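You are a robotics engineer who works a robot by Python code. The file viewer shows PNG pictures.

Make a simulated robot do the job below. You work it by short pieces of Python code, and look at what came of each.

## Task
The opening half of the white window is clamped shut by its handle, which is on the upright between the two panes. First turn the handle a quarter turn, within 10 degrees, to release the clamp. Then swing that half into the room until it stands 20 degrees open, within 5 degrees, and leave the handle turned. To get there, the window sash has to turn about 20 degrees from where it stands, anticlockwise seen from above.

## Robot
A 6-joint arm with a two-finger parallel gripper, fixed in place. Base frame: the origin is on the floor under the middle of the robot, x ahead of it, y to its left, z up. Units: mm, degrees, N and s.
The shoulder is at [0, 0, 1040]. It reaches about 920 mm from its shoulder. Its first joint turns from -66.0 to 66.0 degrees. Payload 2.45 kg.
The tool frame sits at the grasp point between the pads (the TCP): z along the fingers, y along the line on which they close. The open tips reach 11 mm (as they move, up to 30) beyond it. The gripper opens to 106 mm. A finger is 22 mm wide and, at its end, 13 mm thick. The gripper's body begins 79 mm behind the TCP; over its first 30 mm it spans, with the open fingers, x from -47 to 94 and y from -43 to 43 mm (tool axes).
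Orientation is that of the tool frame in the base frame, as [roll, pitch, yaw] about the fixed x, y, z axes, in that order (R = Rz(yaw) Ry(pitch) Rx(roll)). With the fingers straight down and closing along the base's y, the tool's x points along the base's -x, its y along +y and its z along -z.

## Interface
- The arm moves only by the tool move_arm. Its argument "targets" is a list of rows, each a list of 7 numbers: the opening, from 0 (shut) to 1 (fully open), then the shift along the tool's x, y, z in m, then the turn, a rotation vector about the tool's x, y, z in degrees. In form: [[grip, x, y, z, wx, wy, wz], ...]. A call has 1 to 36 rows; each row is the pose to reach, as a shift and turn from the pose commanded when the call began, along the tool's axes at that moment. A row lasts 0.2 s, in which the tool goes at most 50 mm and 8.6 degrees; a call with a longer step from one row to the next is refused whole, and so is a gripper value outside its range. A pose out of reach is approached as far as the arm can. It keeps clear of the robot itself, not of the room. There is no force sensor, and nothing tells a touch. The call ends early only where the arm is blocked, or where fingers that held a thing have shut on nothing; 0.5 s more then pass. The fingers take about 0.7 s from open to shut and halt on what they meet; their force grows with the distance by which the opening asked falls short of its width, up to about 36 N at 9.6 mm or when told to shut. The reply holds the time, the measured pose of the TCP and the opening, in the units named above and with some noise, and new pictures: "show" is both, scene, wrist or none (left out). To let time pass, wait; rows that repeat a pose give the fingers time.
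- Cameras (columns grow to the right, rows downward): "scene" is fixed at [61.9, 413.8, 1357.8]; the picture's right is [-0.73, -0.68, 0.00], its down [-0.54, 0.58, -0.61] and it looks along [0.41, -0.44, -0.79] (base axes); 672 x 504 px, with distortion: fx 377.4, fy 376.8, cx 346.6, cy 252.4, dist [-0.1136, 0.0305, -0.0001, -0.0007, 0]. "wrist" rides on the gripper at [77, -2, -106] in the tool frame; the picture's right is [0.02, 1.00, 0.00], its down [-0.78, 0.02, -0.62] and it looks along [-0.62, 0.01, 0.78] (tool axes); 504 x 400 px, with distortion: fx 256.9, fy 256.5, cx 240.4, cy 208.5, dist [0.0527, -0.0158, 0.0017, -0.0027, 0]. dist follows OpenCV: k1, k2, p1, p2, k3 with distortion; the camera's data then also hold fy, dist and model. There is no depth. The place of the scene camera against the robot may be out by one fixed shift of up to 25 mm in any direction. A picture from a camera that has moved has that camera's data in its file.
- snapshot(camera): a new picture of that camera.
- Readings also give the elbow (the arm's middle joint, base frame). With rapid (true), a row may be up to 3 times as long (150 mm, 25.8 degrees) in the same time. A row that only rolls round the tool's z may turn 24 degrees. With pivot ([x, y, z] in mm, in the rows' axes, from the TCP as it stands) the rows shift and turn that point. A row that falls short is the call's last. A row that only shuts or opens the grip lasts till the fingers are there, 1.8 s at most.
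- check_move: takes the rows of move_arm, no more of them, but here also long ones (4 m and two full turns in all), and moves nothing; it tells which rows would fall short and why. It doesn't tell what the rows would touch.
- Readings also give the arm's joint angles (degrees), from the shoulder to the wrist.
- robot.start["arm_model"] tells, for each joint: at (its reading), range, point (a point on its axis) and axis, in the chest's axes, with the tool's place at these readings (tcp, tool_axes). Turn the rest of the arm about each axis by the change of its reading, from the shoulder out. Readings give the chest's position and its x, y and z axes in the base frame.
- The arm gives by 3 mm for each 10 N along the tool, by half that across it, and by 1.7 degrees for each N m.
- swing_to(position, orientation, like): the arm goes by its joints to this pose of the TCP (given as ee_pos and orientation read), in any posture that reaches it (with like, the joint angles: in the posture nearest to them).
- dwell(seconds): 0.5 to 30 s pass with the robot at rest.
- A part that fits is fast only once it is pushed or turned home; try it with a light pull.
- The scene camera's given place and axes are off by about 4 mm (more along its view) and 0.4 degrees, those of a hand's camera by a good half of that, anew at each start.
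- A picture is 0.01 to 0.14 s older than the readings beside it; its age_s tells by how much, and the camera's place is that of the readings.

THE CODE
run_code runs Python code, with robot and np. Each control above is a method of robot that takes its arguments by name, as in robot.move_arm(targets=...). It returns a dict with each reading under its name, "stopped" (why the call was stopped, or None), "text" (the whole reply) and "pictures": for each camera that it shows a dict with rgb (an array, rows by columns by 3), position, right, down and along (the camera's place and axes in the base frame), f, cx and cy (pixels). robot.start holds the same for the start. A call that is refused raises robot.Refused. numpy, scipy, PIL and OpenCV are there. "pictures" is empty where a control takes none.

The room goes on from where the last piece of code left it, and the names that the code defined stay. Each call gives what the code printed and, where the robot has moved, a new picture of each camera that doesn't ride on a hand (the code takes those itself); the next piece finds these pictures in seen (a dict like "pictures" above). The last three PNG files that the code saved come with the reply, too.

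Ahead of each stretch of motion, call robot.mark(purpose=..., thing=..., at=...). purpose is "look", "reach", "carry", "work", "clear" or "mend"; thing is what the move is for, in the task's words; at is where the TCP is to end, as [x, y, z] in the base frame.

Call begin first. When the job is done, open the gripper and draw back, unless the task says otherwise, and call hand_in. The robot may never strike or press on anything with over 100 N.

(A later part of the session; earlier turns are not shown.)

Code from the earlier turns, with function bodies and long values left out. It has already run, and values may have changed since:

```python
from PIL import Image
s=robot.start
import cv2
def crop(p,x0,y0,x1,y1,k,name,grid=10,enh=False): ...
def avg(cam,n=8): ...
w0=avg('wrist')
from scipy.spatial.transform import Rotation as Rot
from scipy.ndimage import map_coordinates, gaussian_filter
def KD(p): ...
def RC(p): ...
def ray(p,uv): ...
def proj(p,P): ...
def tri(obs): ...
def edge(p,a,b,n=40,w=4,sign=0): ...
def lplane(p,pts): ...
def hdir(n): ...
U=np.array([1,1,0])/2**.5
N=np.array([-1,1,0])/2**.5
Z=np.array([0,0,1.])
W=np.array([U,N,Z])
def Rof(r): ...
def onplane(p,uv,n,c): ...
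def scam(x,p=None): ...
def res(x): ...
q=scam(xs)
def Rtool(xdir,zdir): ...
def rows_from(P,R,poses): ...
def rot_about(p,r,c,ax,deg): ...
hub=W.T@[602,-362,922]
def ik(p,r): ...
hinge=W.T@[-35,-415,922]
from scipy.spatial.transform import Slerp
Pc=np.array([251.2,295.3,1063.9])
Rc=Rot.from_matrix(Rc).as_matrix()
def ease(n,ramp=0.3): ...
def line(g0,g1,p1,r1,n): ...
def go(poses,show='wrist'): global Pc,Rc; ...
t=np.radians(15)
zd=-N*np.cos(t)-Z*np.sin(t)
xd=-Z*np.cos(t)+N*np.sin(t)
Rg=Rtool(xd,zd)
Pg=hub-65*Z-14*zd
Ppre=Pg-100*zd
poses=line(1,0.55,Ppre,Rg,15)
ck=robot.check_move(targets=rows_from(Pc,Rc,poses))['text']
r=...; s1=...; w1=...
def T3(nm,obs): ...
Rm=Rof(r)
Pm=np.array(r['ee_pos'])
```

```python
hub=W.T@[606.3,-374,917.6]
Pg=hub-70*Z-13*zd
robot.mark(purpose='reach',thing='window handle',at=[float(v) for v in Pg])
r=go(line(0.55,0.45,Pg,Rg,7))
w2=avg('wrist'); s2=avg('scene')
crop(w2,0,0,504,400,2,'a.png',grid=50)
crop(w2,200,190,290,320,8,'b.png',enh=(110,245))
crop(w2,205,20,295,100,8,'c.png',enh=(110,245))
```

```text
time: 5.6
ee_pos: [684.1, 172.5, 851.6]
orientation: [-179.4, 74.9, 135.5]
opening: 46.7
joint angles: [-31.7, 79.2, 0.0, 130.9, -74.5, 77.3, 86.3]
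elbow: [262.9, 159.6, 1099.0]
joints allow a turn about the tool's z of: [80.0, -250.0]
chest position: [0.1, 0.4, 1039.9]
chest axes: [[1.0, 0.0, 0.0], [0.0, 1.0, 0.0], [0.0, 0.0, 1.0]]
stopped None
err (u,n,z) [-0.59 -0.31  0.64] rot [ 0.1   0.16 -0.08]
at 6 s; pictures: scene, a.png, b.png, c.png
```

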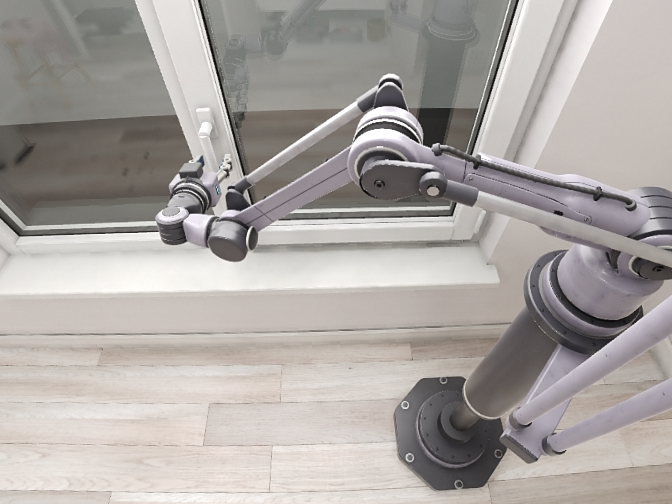

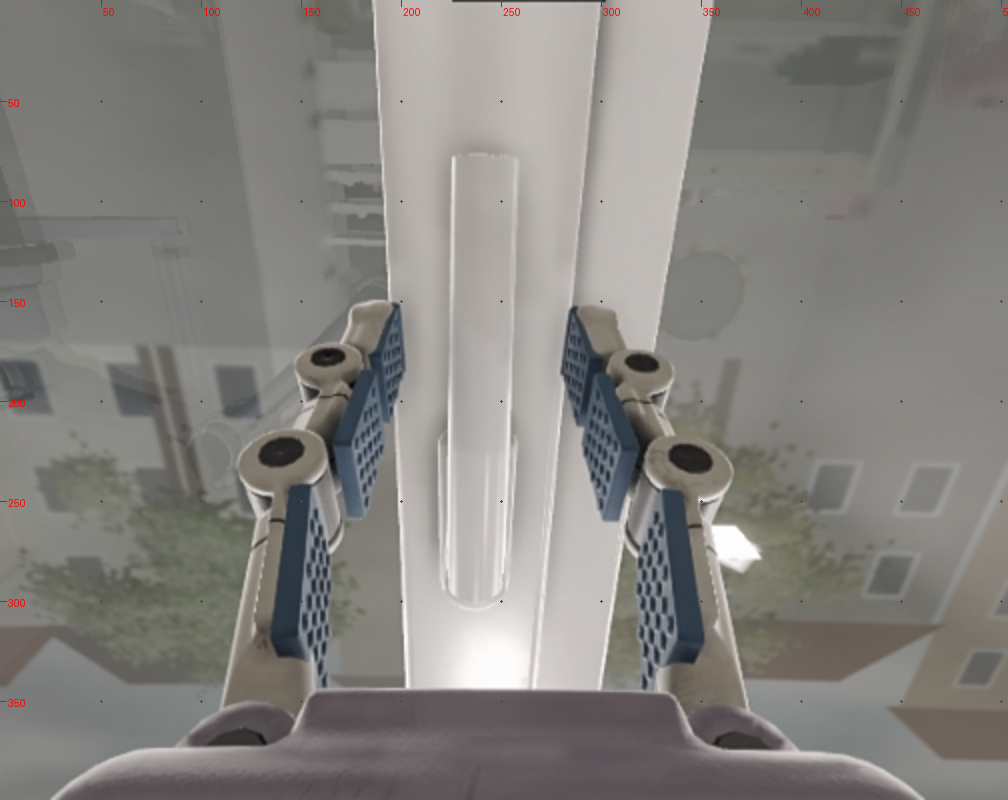

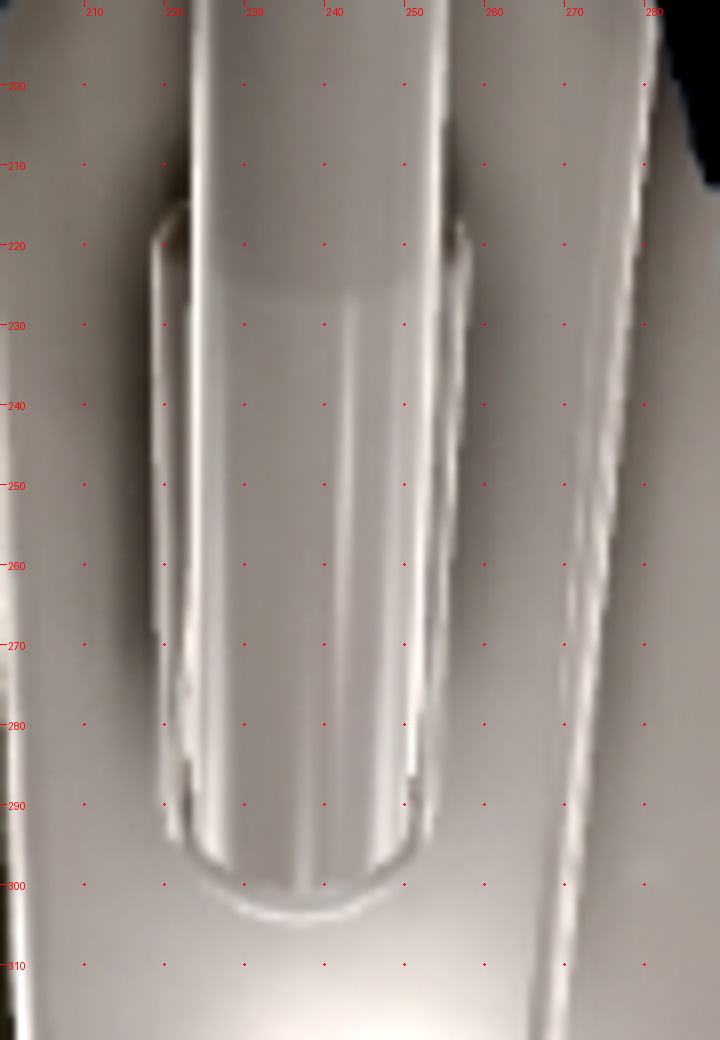

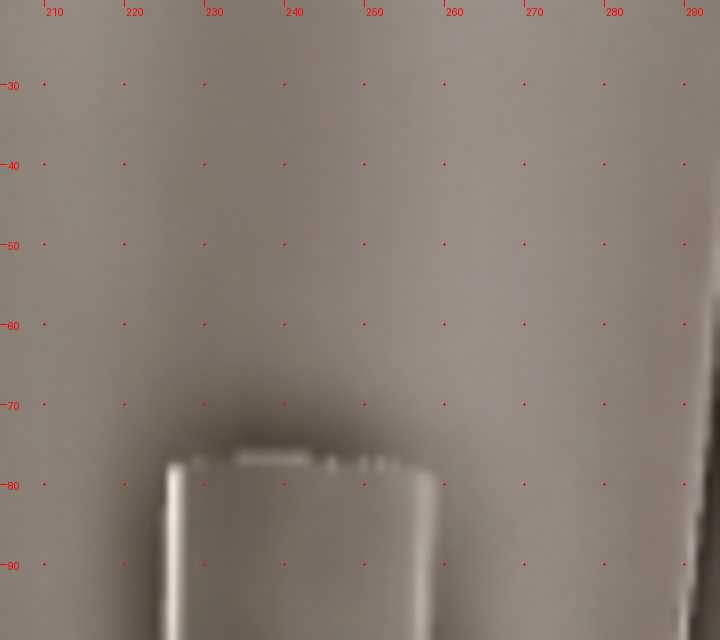

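```python
T3('tip',[(w1,(247,32.5)),(w2,(242,77))])
T3('tip',[(w0,(181,280)),(w1,(247,32.5)),(w2,(242,77))])
T3('hub top',[(w1,(243,193)),(w2,(237,304.6))])
T3('lever top',[(w1,(243.5,185.5)),(w2,(237,301.5))])
T3('rose c',[(w1,(230,143)),(w2,(218.7,220))])
for nn in(-368,-372):
    print([W@onplane(w2,uv,N,nn) for uv in[(225.2,90),(258.7,90),(223.4,200),(255.3,200)]])
print(proj(w2,Pc+13*zd))
# sash edges for later reference
for nm,p,a,b in[('sash edge w1',w1,(281,10),(259,320)),('sash edge w2',w2,(299,10),(267,320))]:
    pts=edge(p,a,b,sign=-1,w=3); n_,e=lplane(p,pts); print(nm,W@n_,n_@p['position'],e,[ (W@onplane(p,pts[15],N,nn))[0] for nn in(-405,-410,-415,-420)])
```

```text
tip [ 606.12 -369.82  796.28] [array([-0.7, -0.1]), array([1.3, 0.3])]
tip [ 606.15 -372.22  795.98] [array([-0.,  0.]), array([-0.8,  0.1]), array([ 1.3, -0.1])]
hub top [ 606.22 -368.14  927.73] [array([-0.6, -0. ]), array([0.9, 0.1])]
lever top [ 606.18 -359.57  917.19] [array([-0.7, -0. ]), array([1.1, 0.1])]
rose c [ 592.06 -405.6   885.61] [array([-0.6, -0.1]), array([0.9, 0.2])]
[array([ 598.06, -368.  ,  801.68]), array([ 613.21, -368.  ,  801.3 ]), array([ 596.96, -368.  ,  855.2 ]), array([ 614.13, -368.  ,  854.82])]
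[array([ 597.86, -372.  ,  801.6 ]), array([ 613.48, -372.  ,  801.2 ]), array([ 596.73, -372.  ,  856.77]), array([ 614.44, -372.  ,  856.38])]
[[241.01 183.51]]
sash edge w1 [0.99 0.13 0.02] 593.443611158705 1.2853524584825209 [np.float64(639.4397449456528), np.float64(640.1488449947099), np.float64(640.8579450437668), np.float64(641.5670450928238)]
sash edge w2 [0.98 0.18 0.02] 563.8822146550887 1.2659707861646978 [np.float64(633.3864501052354), np.float64(634.2609988441011), np.float64(635.1355475829669), np.float64(636.0100963218325)]
at 6 s; pictures: none, as the robot has not moved
```

```python
r=go([(0,Pc,Rc)])
w3=avg('wrist'); s3=avg('scene')
crop(w3,0,0,504,400,2,'a.png',grid=50)
```

```text
time: 6.4
ee_pos: [683.0, 173.4, 851.5]
orientation: [-179.3, 74.8, 135.3]
opening: 16.4
joint angles: [-31.7, 79.1, 0.0, 131.0, -74.5, 77.5, 86.4]
elbow: [262.9, 159.6, 1099.0]
joints allow a turn about the tool's z of: [80.0, -250.0]
chest position: [0.1, 0.4, 1039.9]
chest axes: [[1.0, 0.0, 0.0], [0.0, 1.0, 0.0], [0.0, 0.0, 1.0]]
stopped None
err (u,n,z) [-0.73  1.1   0.54] rot [ 0.2   0.18 -0.38]
at 6 s; pictures: scene, a.png
```

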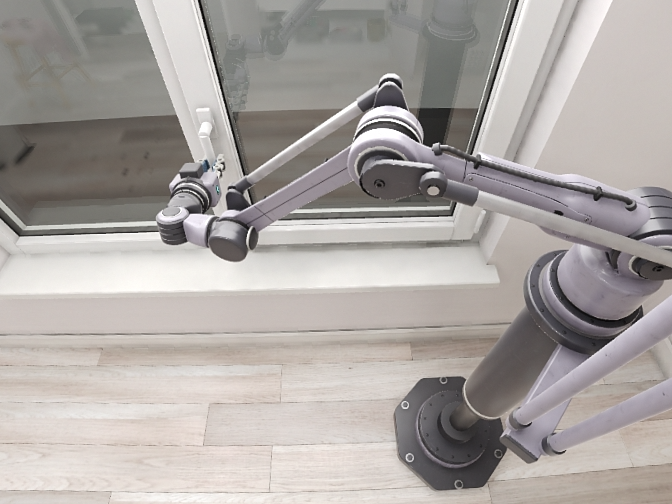

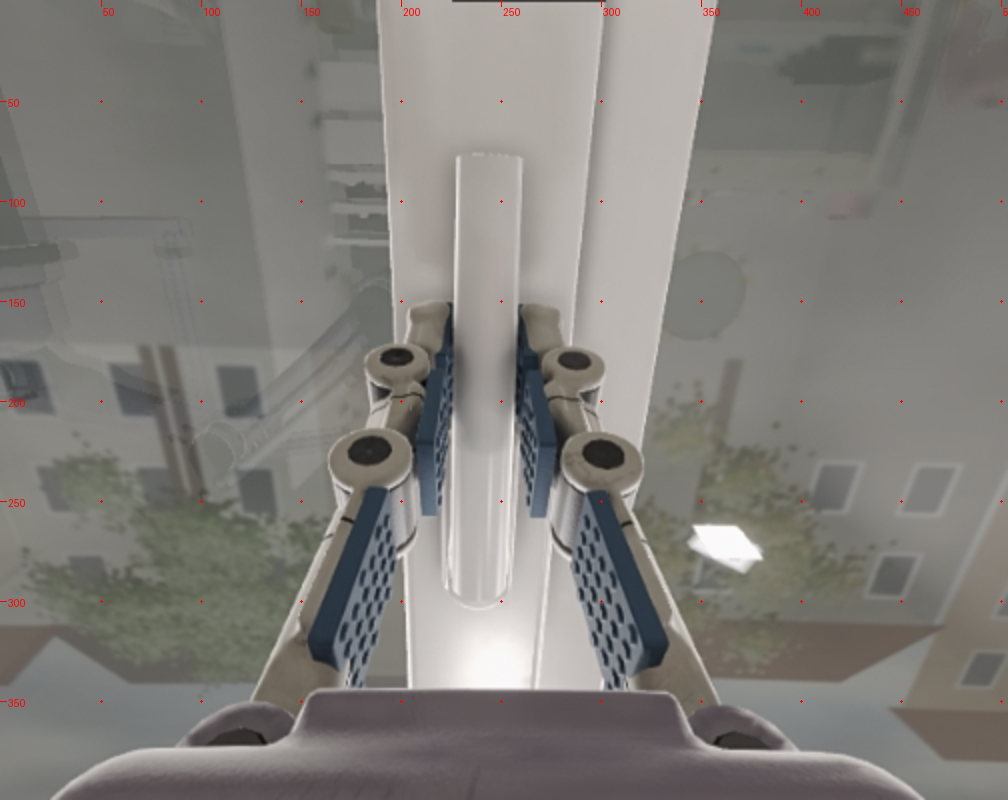

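```python
hub=W.T@[606.2,-374,917.3]
Pg0,Rg0=Pc.copy(),Rc.copy()
P90,R90=rot_about(Pg0,Rg0,hub,N,90)
robot.mark(purpose='work',thing='window handle',at=[float(v) for v in P90])
r=go([(0,)+rot_about(Pg0,Rg0,hub,N,a) for a in(2,6,9)])
w4=avg('wrist',3)
crop(w4,0,0,504,400,2,'a.png',grid=50)
```

```text
time: 7.3
ee_pos: [683.0, 174.2, 852.6]
orientation: [-157.2, 74.0, 158.5]
opening: 18.8
joint angles: [-31.9, 78.9, 0.0, 131.3, -74.9, 77.5, 80.3]
elbow: [260.0, 163.9, 1099.7]
joints allow a turn about the tool's z of: [90.0, -250.0]
chest position: [0.4, 0.6, 1039.9]
chest axes: [[1.0, 0.0001, -0.0003], [-0.0001, 1.0, -0.0002], [0.0003, 0.0002, 1.0]]
stopped None
err (u,n,z) [10.21  1.67  0.83] rot [-0.15 -2.87  1.52]
at 7 s; pictures: scene, a.png
```

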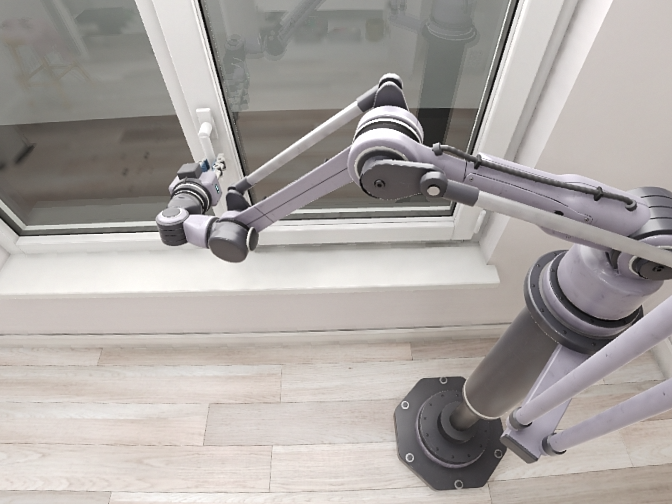

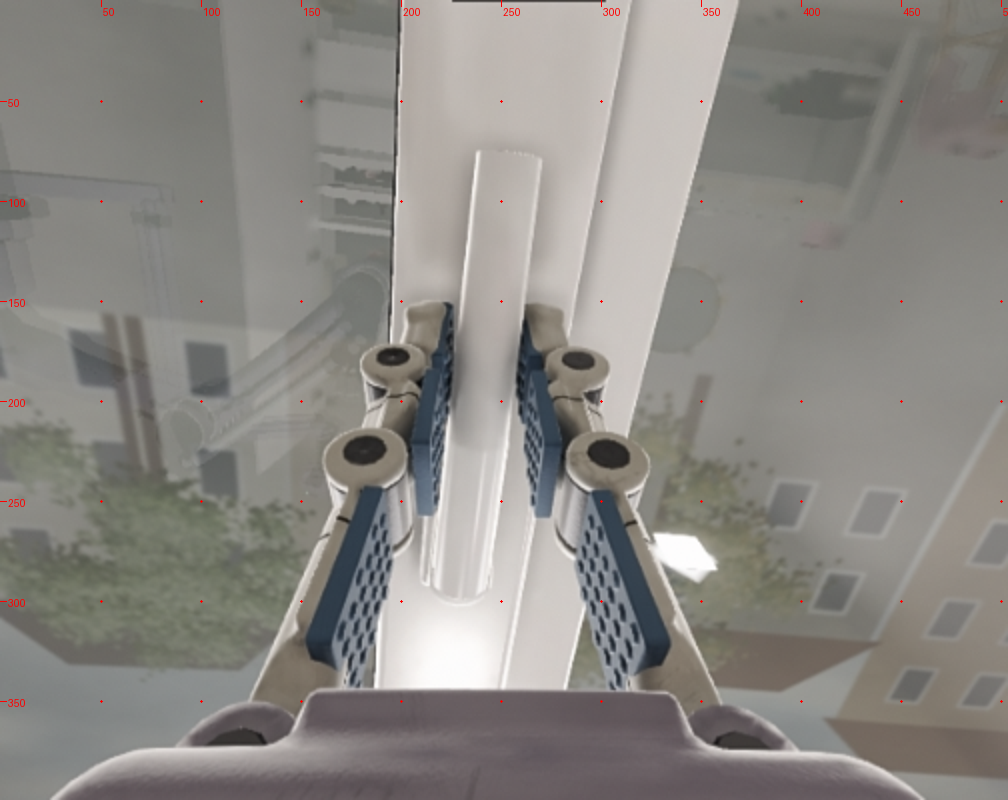

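```python
def lever_angle(p,hubuv,tipuv):
    a=W@onplane(p,hubuv,N,-368); b=W@onplane(p,tipuv,N,-370); print(a,b,np.degrees(np.arctan2(b[0]-a[0],a[2]-b[2])))
lever_angle(w2,(237,304.6),(242,77))
lever_angle(w4,(229.5,301.5),(254,76))
crop(w4,190,200,280,320,8,'b.png',enh=(110,245))
crop(w4,215,40,325,120,8,'c.png',enh=(110,245))
for a in(0,-30,-60,-75,-80,-82,-85,-90):
    p,rr=rot_about(Pg0,Rg0,hub,N,a); p2,r2=rot_about(p,rr,hinge,Z,20); print(a,ik(p,rr),ik(p2,r2))
```

```text
[ 605.66 -368.    927.57] [ 605.54 -370.    796.19] -0.051264115686911645
[ 608.62 -368.    929.43] [ 605.02 -370.    796.98] -1.5579478408266763
0 [-31.72  79.06   0.   131.22 -74.61  77.18  86.5 ] [-52.18  63.39   0.   159.8  -74.63  77.62  86.63]
-30 [-31.8   79.57   0.   130.21 -76.18  69.72 115.99] [-52.28  63.45   0.   159.02 -76.22  70.19 116.12]
-60 [-31.86  79.63   0.   129.37 -81.72  64.03 147.21] [-52.36  63.13   0.   158.27 -81.76  64.52 147.29]
-75 [-31.87  79.48   0.   129.09 -85.67  62.43 163.48] [-52.38  62.86   0.   157.96 -85.69  62.93 163.52]
-80 [-31.88  79.4    0.   129.03 -87.09  62.12 168.97] [-52.38  62.76   0.   157.88 -87.1   62.63 169.  ]
-82 [-31.88  79.37   0.   129.   -87.66  62.04 171.17] [-52.38  62.71   0.   157.84 -87.67  62.54 171.2 ]
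-85 [-31.88  79.31   0.   128.97 -88.54  61.94 174.48] [-52.38  62.64   0.   157.8  -88.54  62.44 174.49]
-90 [-31.88  79.21   0.   128.94 -90.    61.88 180.  ] [-52.38  62.53   0.   157.73 -90.    62.38 180.  ]
at 7 s; pictures: b.png, c.png
```

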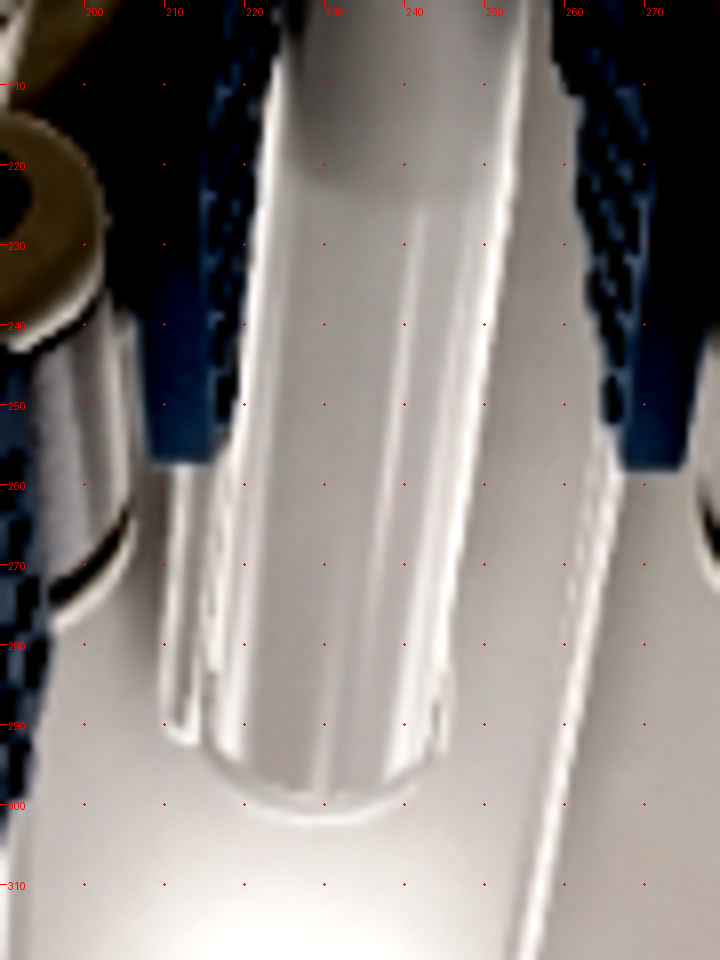

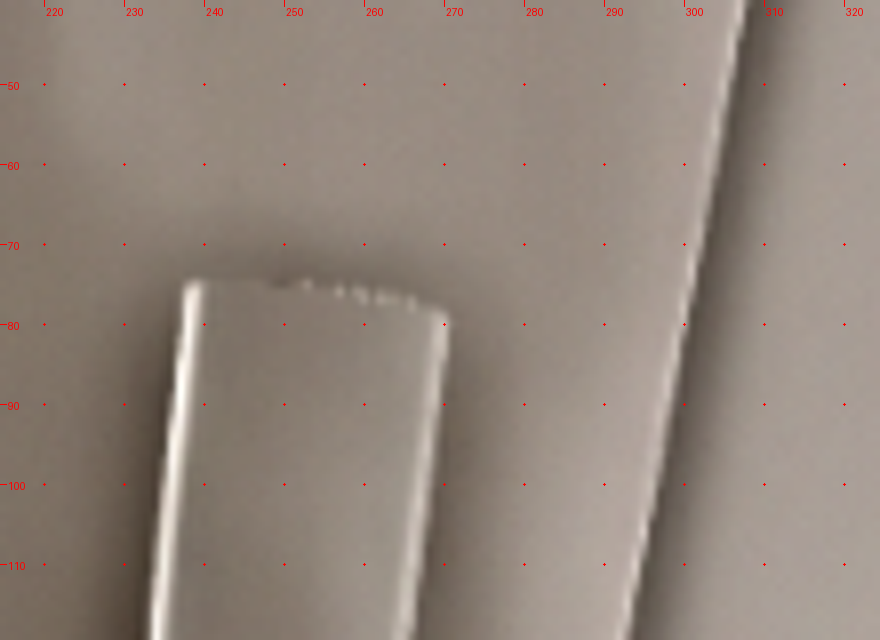

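```python
P90,R90=rot_about(Pg0,Rg0,hub,N,-90)
robot.mark(purpose='work',thing='window handle',at=[float(v) for v in P90])
r=go([(0,)+rot_about(Pg0,Rg0,hub,N,a) for a in(5,0,-4,-6)])
w5=avg('wrist',3)
crop(w5,0,0,504,400,2,'a.png',grid=50)
```

```text
time: 8.3
ee_pos: [684.4, 172.1, 852.3]
orientation: [166.8, 74.6, 121.5]
opening: 17.7
joint angles: [-31.7, 79.0, 0.0, 131.1, -74.6, 77.3, 90.1]
elbow: [259.3, 159.6, 1102.4]
joints allow a turn about the tool's z of: [80.0, -260.0]
chest position: [-0.3, 0.2, 1039.9]
chest axes: [[1.0, 0.0, 0.0004], [0.0, 1.0, 0.0002], [-0.0004, -0.0002, 1.0]]
stopped None
err (u,n,z) [-7.6  -0.81  0.96] rot [ 0.03  2.52 -0.76]
at 8 s; pictures: scene, a.png
```

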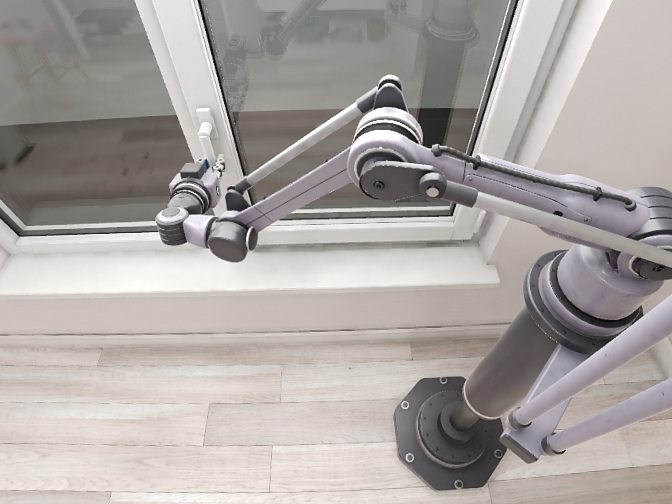

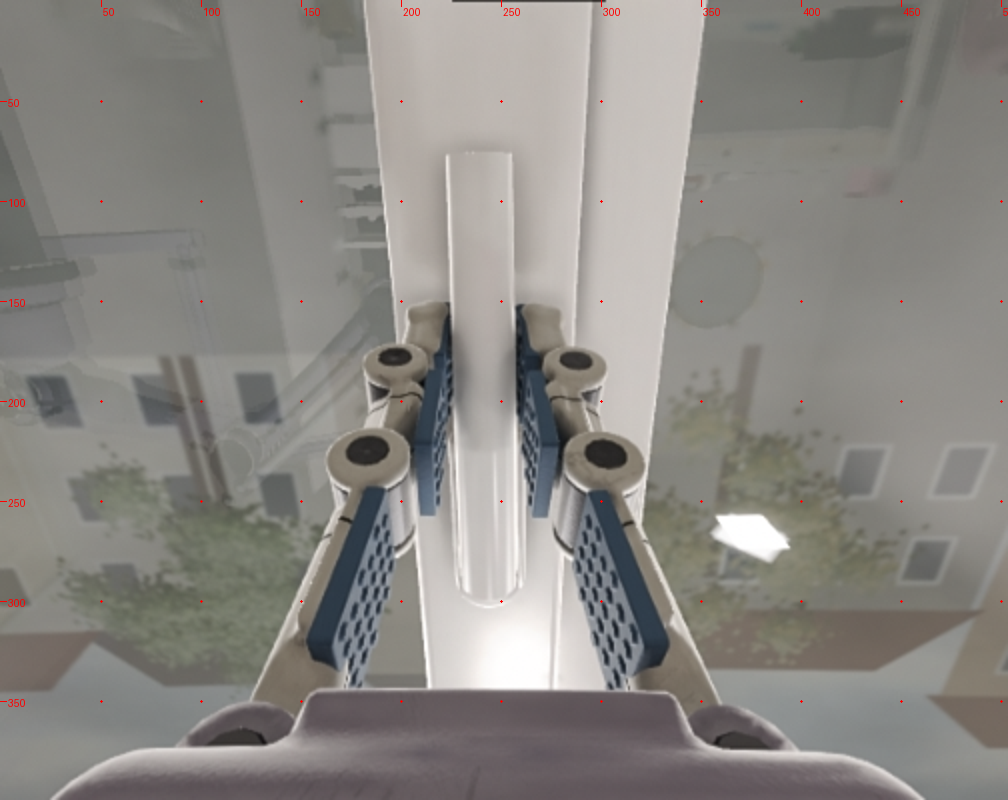

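```python
def rect(p,nn,u0=540,u1=700,z0=760,z1=980,k=4):
    us=np.arange(u1,u0,-1/k); zs=np.arange(z1,z0,-1/k); uu,zz=np.meshgrid(us,zs)
    Pw=np.stack([uu,np.full_like(uu,nn),zz],-1).reshape(-1,3)@W
    uv=proj(p,Pw).reshape(len(zs),len(us),2).astype(np.float32)
    return cv2.remap(p['rgb'],uv[...,0],uv[...,1],cv2.INTER_CUBIC)
ims=[np.clip((rect(p,-368,555,665,k=3).astype(float)-110)/135,0,1)*255 for p in(w2,w3,w4,w5)]
Image.fromarray(np.hstack(ims).astype(np.uint8)).save('a.png')
def fitedge(p,nn,uc,z0,z1,sign,w=6,ridge=False):
    g=gaussian_filter(p['rgb'].astype(float).mean(2),0.6); us=np.arange(uc-w,uc+w,0.05); out=[]
    for z in np.linspace(z0,z1,50):
        uv=proj(p,np.c_[us,np.full_like(us,nn),np.full_like(us,z)]@W); v=map_coordinates(g,[uv[:,1],uv[:,0]],order=3)
        out.append((z,us[np.argmax(v if ridge else sign*np.gradient(v))]))
    o=np.array(out)
    for i in range(4):
        c=np.polyfit(o[:,0]-917.5,o[:,1],1); e=o[:,1]-np.polyval(c,o[:,0]-917.5); o=o[np.abs(e)<=1.8*e.std()+1e-6]
    return round(float(np.degrees(np.arctan(c[0]))),2),round(float(c[1]),2),round(float(e.std()),2)
for nm,p in(('w2',w2),('w3',w3),('w4',w4),('w5',w5)):
    print(nm,'stile',fitedge(p,-415,573,770,850,1,8),'mullion',fitedge(p,-430,676,770,850,-1,10),'lever',fitedge(p,-368,598,802,836,1,3,True),fitedge(p,-368,613,802,836,-1,3,True))
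```

```text
w2 stile (-0.14, 574.2, 0.1) mullion (0.03, 672.56, 0.09) lever (-1.01, 596.48, 0.02) (1.47, 615.38, 0.09)
w3 stile (0.03, 575.79, 0.08) mullion (0.08, 674.37, 0.08) lever (-0.91, 598.03, 0.04) (0.98, 615.92, 0.04)
w4 stile (1.03, 576.48, 0.05) mullion (1.16, 675.19, 0.06) lever (0.27, 598.55, 0.03) (2.19, 616.61, 0.03)
w5 stile (-0.89, 574.54, 0.07) mullion (-0.88, 672.7, 0.09) lever (-1.66, 597.0, 0.06) (0.26, 614.86, 0.1)
at 8 s; pictures: a.png
```

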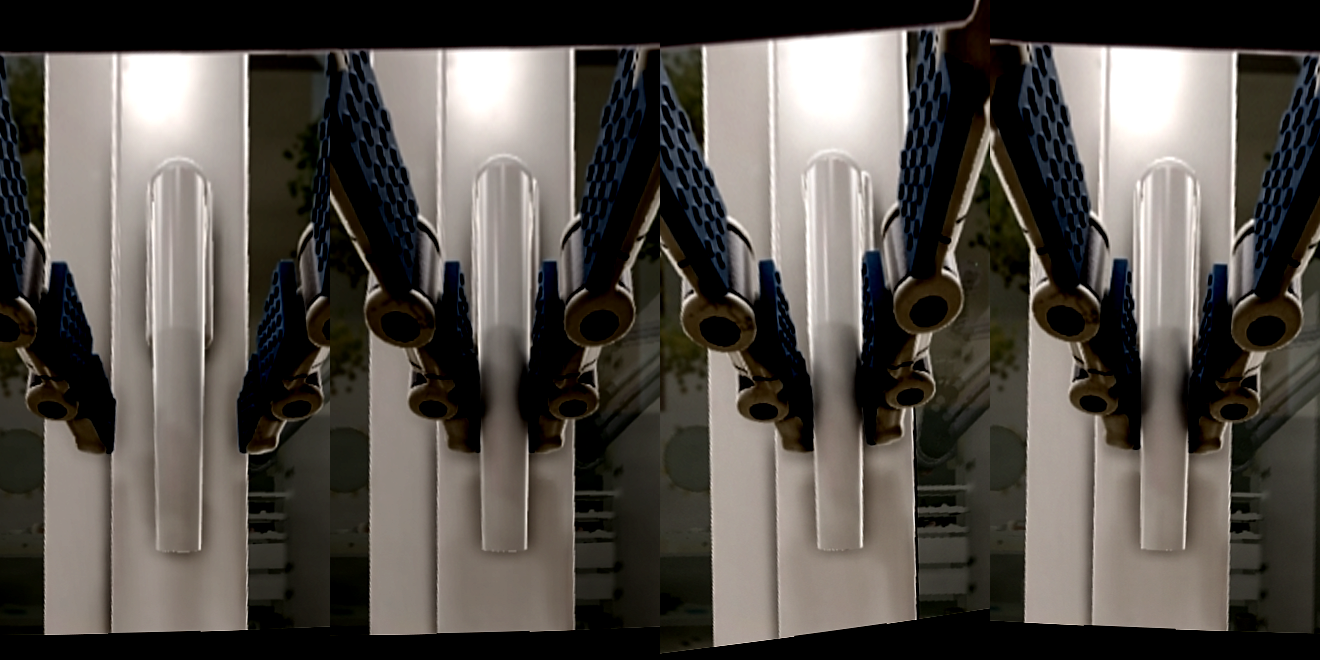

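```python
for a,meas in((0,[-31.7,79.2,0,130.9,-74.5,77.3,86.3]),(0,[-31.7,79.1,0,131.0,-74.5,77.5,86.4]),(9,[-31.9,78.9,0,131.3,-74.9,77.5,80.3]),(-6,[-31.7,79.0,0,131.1,-74.6,77.3,90.1])):
    print(a,np.array(meas)-ik(*rot_about(Pg0,Rg0,hub,N,a)))
def truerot(pa,pb):
    ga=cv2.cvtColor(pa['rgb'],cv2.COLOR_RGB2GRAY); gb=cv2.cvtColor(pb['rgb'],cv2.COLOR_RGB2GRAY)
    m=np.zeros_like(ga); m[215:345,5:110]=255; m[215:345,385:500]=255
    c=cv2.goodFeaturesToTrack(ga,300,0.002,4,mask=m).reshape(-1,2)
    da=ray(pa,c); g=proj(pb,pb['position']+da*1e5).astype(np.float32)
    c2,st,er=cv2.calcOpticalFlowPyrLK(ga,gb,c.reshape(-1,1,2),g.reshape(-1,1,2).copy(),winSize=(15,15),maxLevel=1,flags=cv2.OPTFLOW_USE_INITIAL_FLOW)
    ok=st.ravel()==1; da=da[ok]; db=ray(pb,c2.reshape(-1,2)[ok])
    for i in range(6):
        Rr,_=Rot.align_vectors(da,db); e=np.linalg.norm(Rr.apply(db)-da,axis=1)*257; k=e<max(0.25,np.percentile(e,80)); da,db=da[k],db[k]
    return Rr,len(da),e.mean()
for nm,p in(('w3',w3),('w4',w4),('w5',w5)):
    Rr,n_,e=truerot(w2,p); print(nm,'unseen rot in tool axes',Rg0.T@Rr.as_rotvec(degrees=True),n_,e)
    pp=dict(p)
    for k in['right','down','along']: pp[k]=Rr.apply(p[k])
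    print('  stile',fitedge(pp,-415,573,770,850,1,8),'mullion',fitedge(pp,-430,676,770,850,-1,10),'lever',fitedge(pp,-368,598,802,836,1,5,True),fitedge(pp,-368,613,802,836,-1,5,True))
```

```text
0 [ 0.02  0.14  0.   -0.32  0.11  0.12 -0.2 ]
0 [ 0.02  0.04  0.   -0.22  0.11  0.32 -0.1 ]
9 [-0.21  0.06  0.   -0.21  0.03 -1.96  2.43]
-6 [ 0.03 -0.19  0.    0.08 -0.01  1.66 -2.2 ]
w3 unseen rot in tool axes [-0.08 -0.14  0.11] 153 0.1487198512447084
  stile (-0.13, 575.62, 0.09) mullion (-0.03, 674.34, 0.07) lever (-1.06, 597.85, 0.03) (0.84, 615.77, 0.05)
w4 unseen rot in tool axes [0.14 0.16 1.27] 68 0.3539565800518757
  stile (-0.16, 572.74, 0.07) mullion (-0.22, 670.7, 0.07) lever (-0.91, 595.2, 0.03) (1.04, 613.29, 0.03)
w5 unseen rot in tool axes [ 0.25 -0.16 -0.86] 76 0.23121334817040315
  stile (-0.0, 576.23, 0.07) mullion (0.08, 674.54, 0.07) lever (-0.85, 598.58, 0.06) (1.2, 616.65, 0.09)
at 8 s; pictures: none, as the robot has not moved
```

```python
c=robot.check_move(targets=[[0,0,0,0,0,0,0]]); print({k:v for k,v in c.items() if k!='pictures'})
camT=np.array([77,-2,-106.]); 
RcT=RC(w2)@Rof({'orientation':[-179.4,74.9,135.5]})
def tcp_from(p):
    R=RC(p).T@RcT; R=Rot.from_matrix(R).as_matrix(); return p['position']-R@camT,R
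for i in range(4):
    rr=robot.snapshot(camera='wrist'); p=rr['pictures']['wrist']; P_,R_=tcp_from(p)
    print(rr['text'],rr['taken'],p['age_s'],W@(P_-Pc),W@Rot.from_matrix(R_@Rc.T).as_rotvec(degrees=True))
for nm,pp,a in(('w2',w2,0),('w3',w3,0),('w4',w4,9),('w5',w5,-6)):
    P_,R_=tcp_from(pp); pc,rc=rot_about(Pg0,Rg0,hub,N,a); print(nm,rc.T@(P_-pc),rc.T@Rot.from_matrix(R_@rc.T).as_rotvec(degrees=True))
Rr,n_,e=truerot(w2,p); print(Rg0.T@Rr.as_rotvec(degrees=True))
ims=[]
for pp in(w3,w4,p):
    ims.append(np.array(Image.fromarray(pp['rgb'][135:275,190:295]).resize((105*5,140*5),Image.BICUBIC)))
Image.fromarray(np.hstack(ims)).save('a.png')
```

```text
{'stopped': None, 'text': 'every row is in reach', 'every row is in reach': ''}
taken  0.102 [-6.91 -0.12  0.86] [ 0.01  2.57 -0.99]
taken  0.102 [-6.91 -0.12  0.86] [ 0.01  2.57 -0.99]
taken  0.102 [-6.91 -0.12  0.86] [ 0.01  2.57 -0.99]
taken  0.102 [-6.91 -0.12  0.86] [ 0.01  2.57 -0.99]
w2 [-0.26  0.02 -0.04] [ 0.12  0.1  -0.13]
w3 [-0.27  0.52 -1.25] [ 0.33  0.23 -0.17]
w4 [-1.92  9.7  -2.77] [-2.09 -0.44  2.35]
w5 [-1.56 -6.78 -0.3 ] [ 1.62 -0.09 -2.23]
[ 0.25 -0.2  -0.82]
at 8 s; pictures: scene, a.png
```

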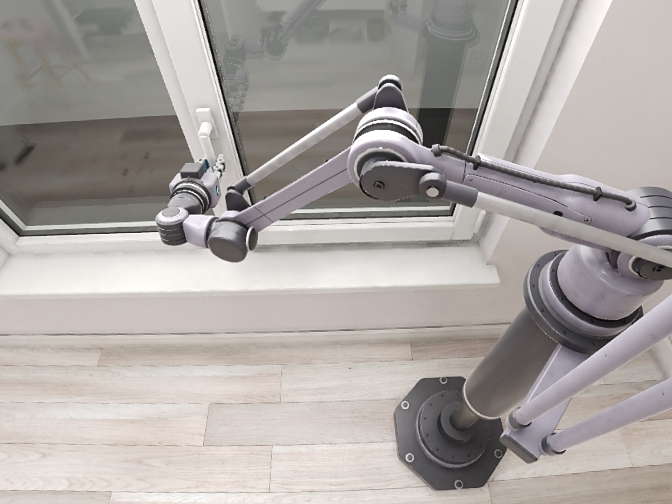

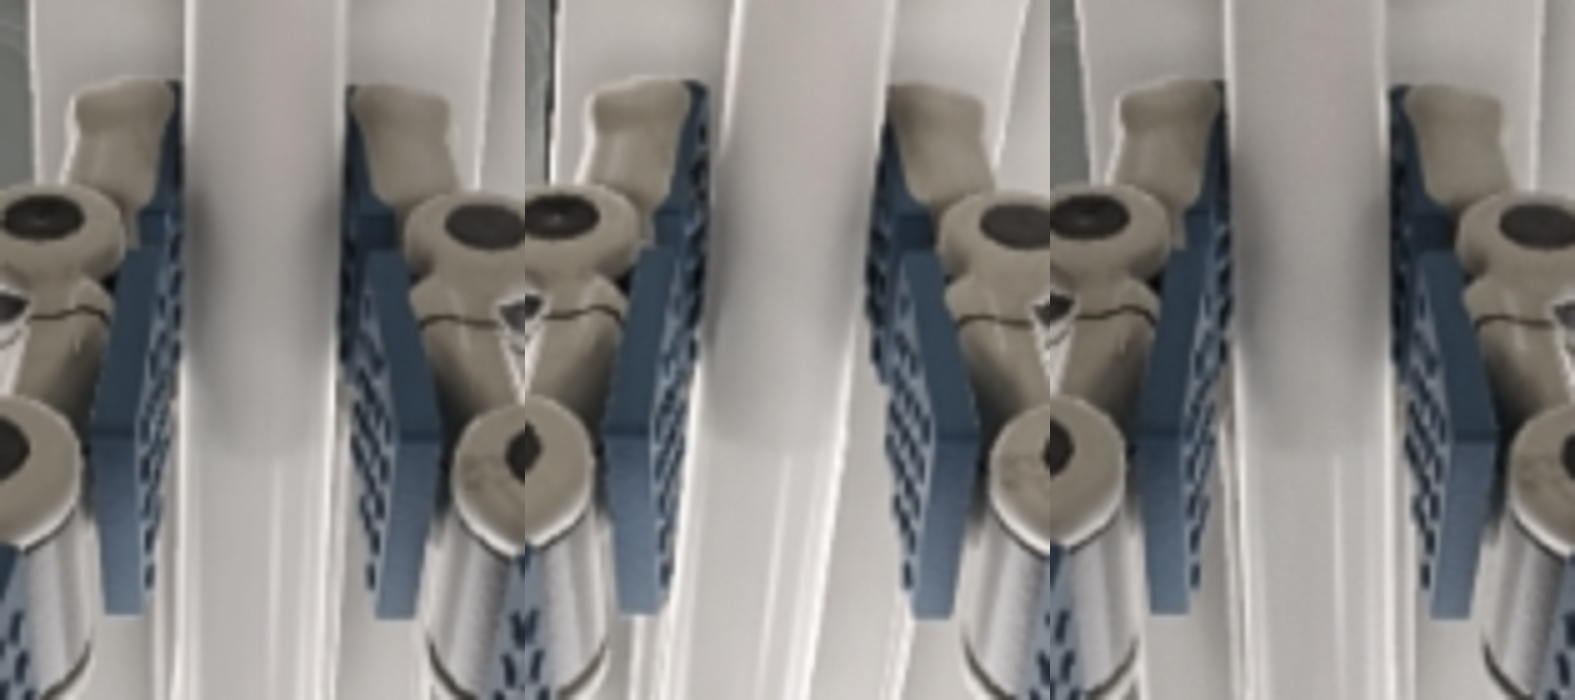

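```python
def report(r,name='a.png'):
    p=avg('wrist',3); P_,R_=tcp_from(p)
    print('tool dev (reading)',Rc.T@(np.array(r['ee_pos'])-Pc),Rc.T@Rot.from_matrix(Rof(r)@Rc.T).as_rotvec(degrees=True))
    print('tool dev (camera)',Rc.T@(P_-Pc),Rc.T@Rot.from_matrix(R_@Rc.T).as_rotvec(degrees=True))
    g=W@((P_+np.array(r['ee_pos']))/2+13*R_[:,2]-hub); print('grasp pt rel hub',g,'angle',np.degrees(np.arctan2(-g[0],-g[2])),'r',np.hypot(g[0],g[2]))
    crop(p,0,0,504,400,2,name,grid=50); return p
r=robot.dwell(seconds=0.5); print(r['text'])
w6=report(r)
Rr,n_,e=truerot(w2,w6); print('unseen',Rg0.T@Rr.as_rotvec(degrees=True))
p=w6; print('stile',fitedge(p,-415,573,770,850,1,8),'mullion',fitedge(p,-430,676,770,850,-1,10),'lever',fitedge(p,-368,598,802,836,1,5,True),fitedge(p,-368,613,802,836,-1,5,True))
```

```text
time: 8.8
ee_pos: [684.4, 172.1, 852.3]
orientation: [166.4, 74.8, 120.6]
opening: 17.7
joint angles: [-31.7, 79.2, 0.0, 131.0, -74.7, 77.4, 90.3]
elbow: [259.3, 159.6, 1102.4]
chest position: [-0.2, 0.2, 1039.9]
chest axes: [[1.0, 0.0, 0.0004], [0.0, 1.0, 0.0002], [-0.0004, -0.0002, 1.0]]
tool dev (reading) [-1.9  -7.45  0.33] [ 1.85 -0.31 -2.06]
tool dev (camera) [-1.83 -6.41 -0.32] [ 1.72 -0.21 -2.01]
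grasp pt rel hub [ -0.09  -0.49 -68.23] angle 0.07695006628212345 r 68.22638837267347
unseen [-0.05 -0.04 -0.05]
stile (-0.17, 575.73, 0.11) mullion (0.01, 674.07, 0.06) lever (-0.85, 598.37, 0.03) (1.13, 616.32, 0.06)
at 9 s; pictures: scene, a.png
```

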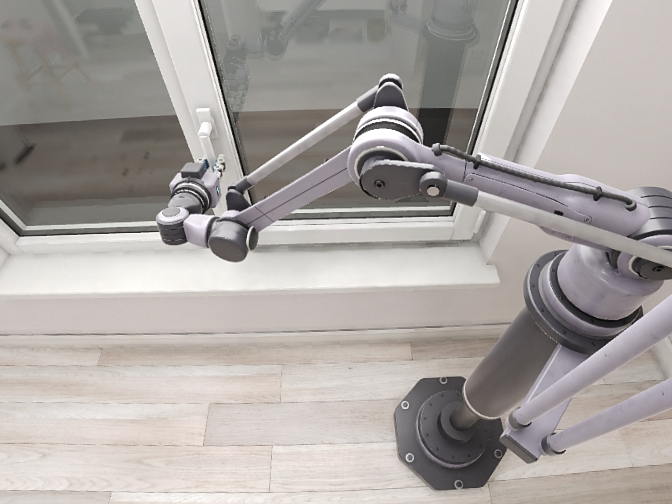

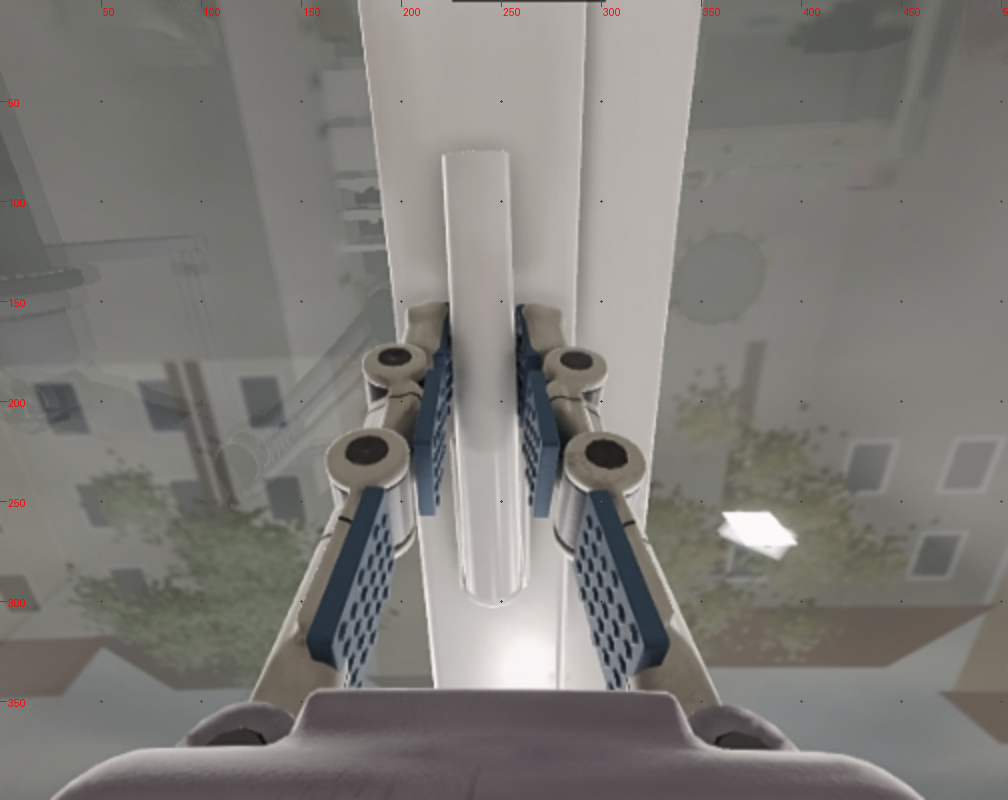

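```python
Pg1=Pg0-37*Z-1*N-0.2*U; Rg1=Rg0.copy()
robot.mark(purpose='mend',thing='window handle',at=[float(v) for v in Pg1])
poses=[(0,)+rot_about(Pg0,Rg0,hub,N,-2),(0,Pg0,Rg0),(0.3,Pg0,Rg0)]+[(0.3,Pg0+(Pg1-Pg0)*f,Rg0) for f in ease(4)]+[(0,Pg1,Rg1)]
ck=robot.check_move(targets=rows_from(Pc,Rc,poses))['text']; print(ck,ik(Pg1,Rg1))
for a in(0,30,60,90):
    p,rr=rot_about(Pg1,Rg1,hub,N,a); print(a,ik(p,rr))
for b in(10,20,22): print(b,ik(*rot_about(p,rr,hinge,Z,b)))
```

```text
would fall short: row 7, 8 (row 7: joint 2 at its end (1 is at the shoulder); short by 7.0 mm and 0.0 degrees; no clear posture reaches the last pose from here; it does with the tool turned by [11.0, 11.0, 0.0] degrees about the base axes) [-31.62  85.     0.   132.54 -74.6   77.09  86.48]
0 [-31.62  85.     0.   132.54 -74.6   77.09  86.48]
30 [-31.13  80.45   0.   137.77 -76.97  83.92  57.73]
60 [-30.74  75.66   0.   140.53 -82.56  88.82  28.99]
90 [-30.6   71.47   0.   140.36 -90.    90.6    0.  ]
10 [-39.94  64.13   0.   153.94 -90.    89.94   0.  ]
20 [-50.74  59.62   0.   166.8  -90.    90.74   0.  ]
22 [-53.14  59.05   0.   169.37 -90.    91.14   0.  ]
at 9 s; pictures: scene
```

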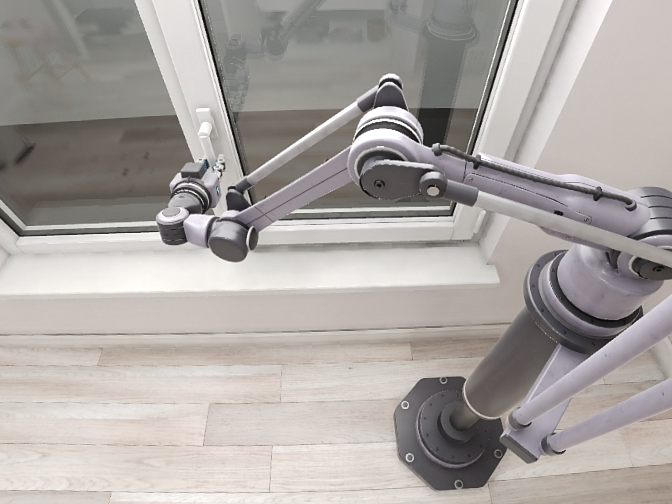

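```python
t=np.radians(24); zd1=-N*np.cos(t)-Z*np.sin(t); xd1=-Z*np.cos(t)+N*np.sin(t)
hub=W.T@[606.1,-373,917.4]
Rg1=Rtool(xd1,zd1); Pg1=hub-106*Z-12*zd1
for a in(0,30,60,90):
    p,rr=rot_about(Pg1,Rg1,hub,N,a); print(a,ik(p,rr))
for b in(10,20,22): print(b,ik(*rot_about(p,rr,hinge,Z,b)))
sl=Slerp([0,1],Rot.from_matrix([Rg0,Rg1]))
poses=[(0,)+rot_about(Pg0,Rg0,hub,N,-2),(0,Pg0,Rg0),(0.3,Pg0,Rg0)]+[(0.3,Pg0+(Pg1-Pg0)*f,sl(min(f,1)).as_matrix()) for f in ease(4)]
ck=robot.check_move(targets=rows_from(Pc,Rc,poses))['text']; print(ck)
if 'every row' in ck:
    robot.mark(purpose='mend',thing='window handle',at=[float(v) for v in Pg1])
    r=go(poses); w7=report(r,'b.png')
    if r['stopped'] is None and np.linalg.norm(np.array(r['ee_pos'])-Pc)<3:
        r=go([(0,Pc,Rc)]); w8=report(r)
```

```text
0 [-30.6   79.74   0.   130.58 -65.31  76.87  84.04]
30 [-30.5   78.77   0.   131.63 -69.36  88.17  57.02]
60 [-30.42  77.71   0.   132.25 -78.19  96.37  29.14]
90 [-30.39  76.81   0.   132.28 -90.    99.39   0.  ]
10 [-39.75  67.51   0.   147.14 -90.    98.75   0.  ]
20 [-50.46  61.62   0.   160.17 -90.    99.46   0.  ]
22 [-52.81  60.77   0.   162.69 -90.    99.81   0.  ]
every row is in reach
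time: 10.8
ee_pos: [685.0, 172.7, 815.3]
orientation: [179.9, 66.0, 135.0]
opening: 31.9
joint angles: [-30.6, 80.0, 0.0, 130.7, -65.4, 76.7, 84.0]
elbow: [265.0, 154.9, 1095.0]
joints allow a turn about the tool's z of: [80.0, -250.0]
chest position: [0.1, 0.4, 1039.9]
chest axes: [[1.0, 0.0, 0.0], [0.0, 1.0, 0.0], [0.0, 0.0, 1.0]]
stopped None
err (u,n,z) [ 0.39 -0.21 -0.98] rot [ 0.   -0.04  0.09]
tool dev (reading) [0.81 0.39 0.59] [-0.1  0.  -0. ]
tool dev (camera) [1.61 0.73 0.35] [-0.17 -0.15 -0.06]
grasp pt rel hub [   0.6    -0.87 -107.67] angle -0.31872950957810964 r 107.67393144569306
time: 11.3
ee_pos: [686.0, 172.6, 815.3]
orientation: [-180.0, 66.0, 135.1]
opening: 16.5
joint angles: [-30.6, 79.8, 0.0, 130.7, -65.3, 76.8, 84.0]
elbow: [262.1, 155.4, 1093.5]
joints allow a turn about the tool's z of: [80.0, -250.0]
chest position: [0.1, 0.4, 1039.9]
chest axes: [[1.0, 0.0, 0.0], [0.0, 1.0, 0.0], [0.0, 0.0, 1.0]]
stopped None
err (u,n,z) [ 1.02 -0.99 -0.98] rot [0.  0.  0.1]
tool dev (reading) [0.49 1.02 1.3 ] [-0.09  0.   -0.04]
tool dev (camera) [-0.35  0.53  0.94] [-0.   -0.17  0.01]
grasp pt rel hub [   0.78   -1.93 -106.89] angle -0.41544283391435816 r 106.89409106705479
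at 11 s; pictures: scene, b.png, a.png
```

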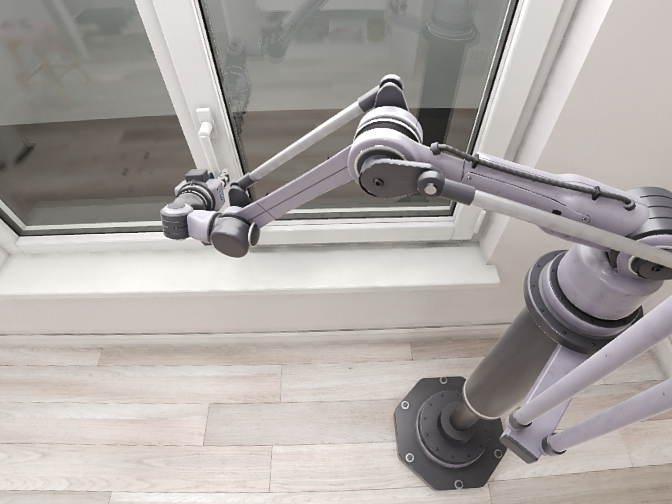

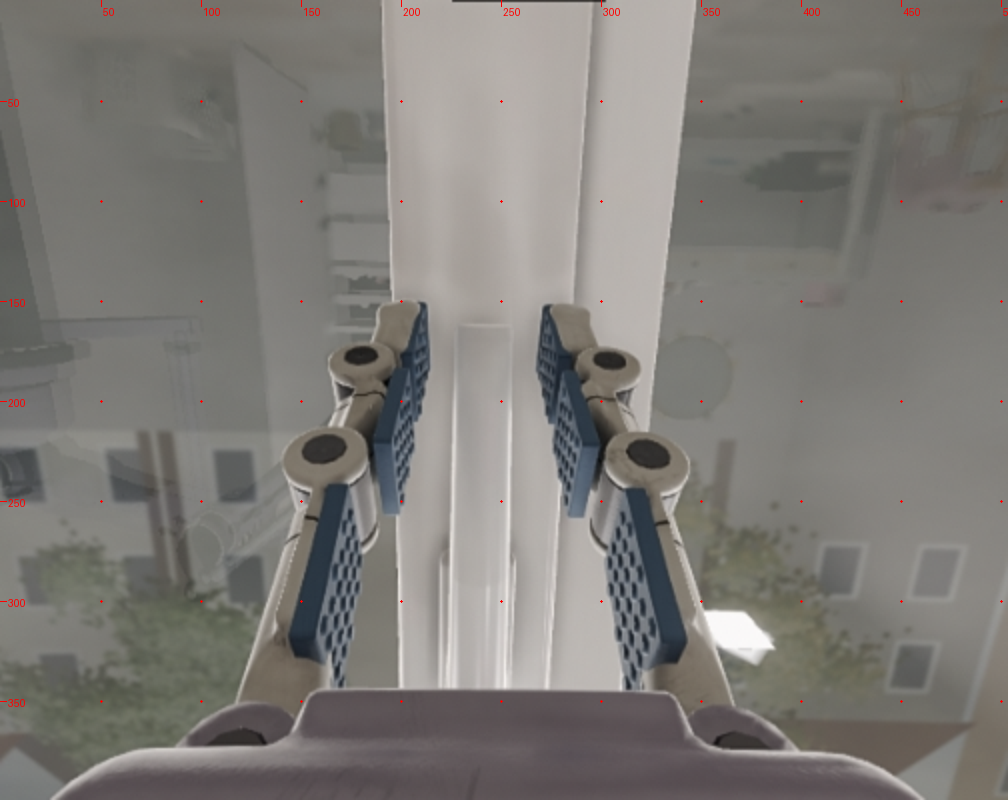

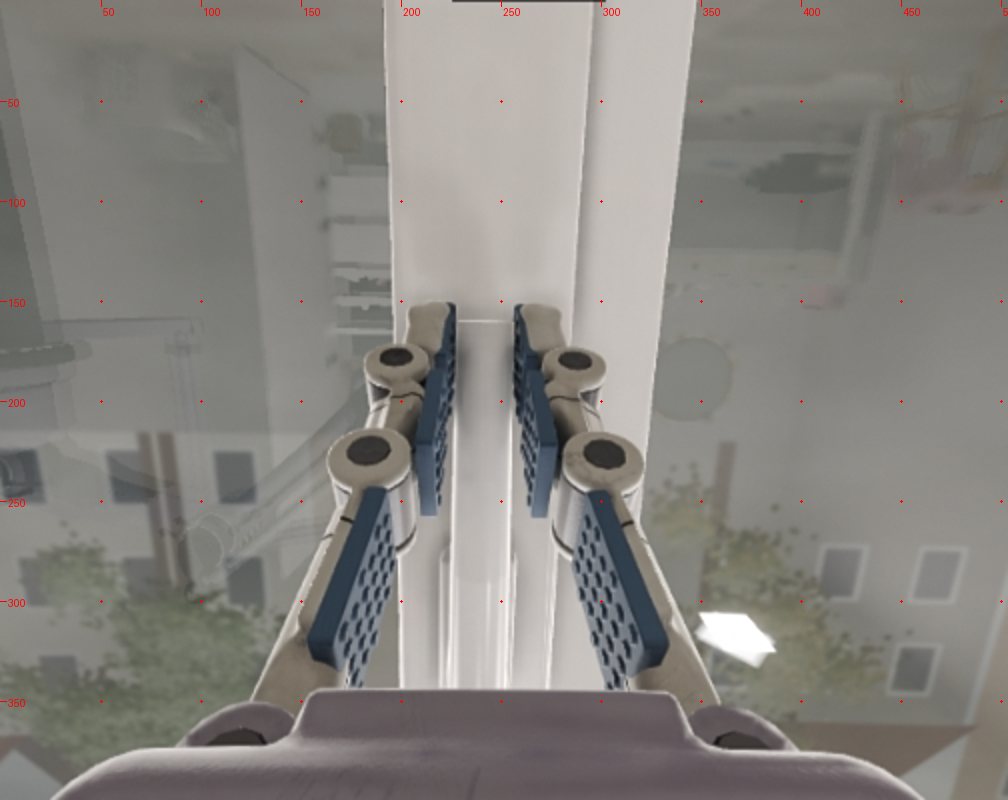

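```python
P90,R90=rot_about(Pg1,Rg1,hub,N,90)
robot.mark(purpose='work',thing='window handle',at=[float(v) for v in P90])
r=go([(0,)+rot_about(Pg1,Rg1,hub,N,a) for a in(2,4,5)])
print(np.array(r['joint angles'])-ik(Pc,Rc))
w9=report(r)
```

```text
time: 12.3
ee_pos: [682.5, 172.6, 815.5]
orientation: [-174.0, 66.0, 141.5]
opening: 17.2
joint angles: [-30.7, 79.6, 0.0, 131.0, -65.4, 77.0, 81.5]
elbow: [267.1, 157.2, 1097.3]
joints allow a turn about the tool's z of: [90.0, -250.0]
chest position: [0.3, 0.6, 1039.9]
chest axes: [[1.0, 0.0, -0.0002], [0.0, 1.0, -0.0002], [0.0002, 0.0002, 1.0]]
stopped None
err (u,n,z) [ 7.36  1.48 -1.17] rot [-0.09 -2.56  1.02]
[-0.11  0.    0.    0.23  0.21 -1.87  1.97]
tool dev (reading) [ 1.08  7.43 -1.14] [-1.97 -0.18  1.93]
tool dev (camera) [ 0.24  8.48 -1.25] [-1.92 -0.19  1.98]
grasp pt rel hub [  -0.92    0.43 -106.8 ] angle 0.4946313211253417 r 106.79965195229994
at 12 s; pictures: scene, a.png
```

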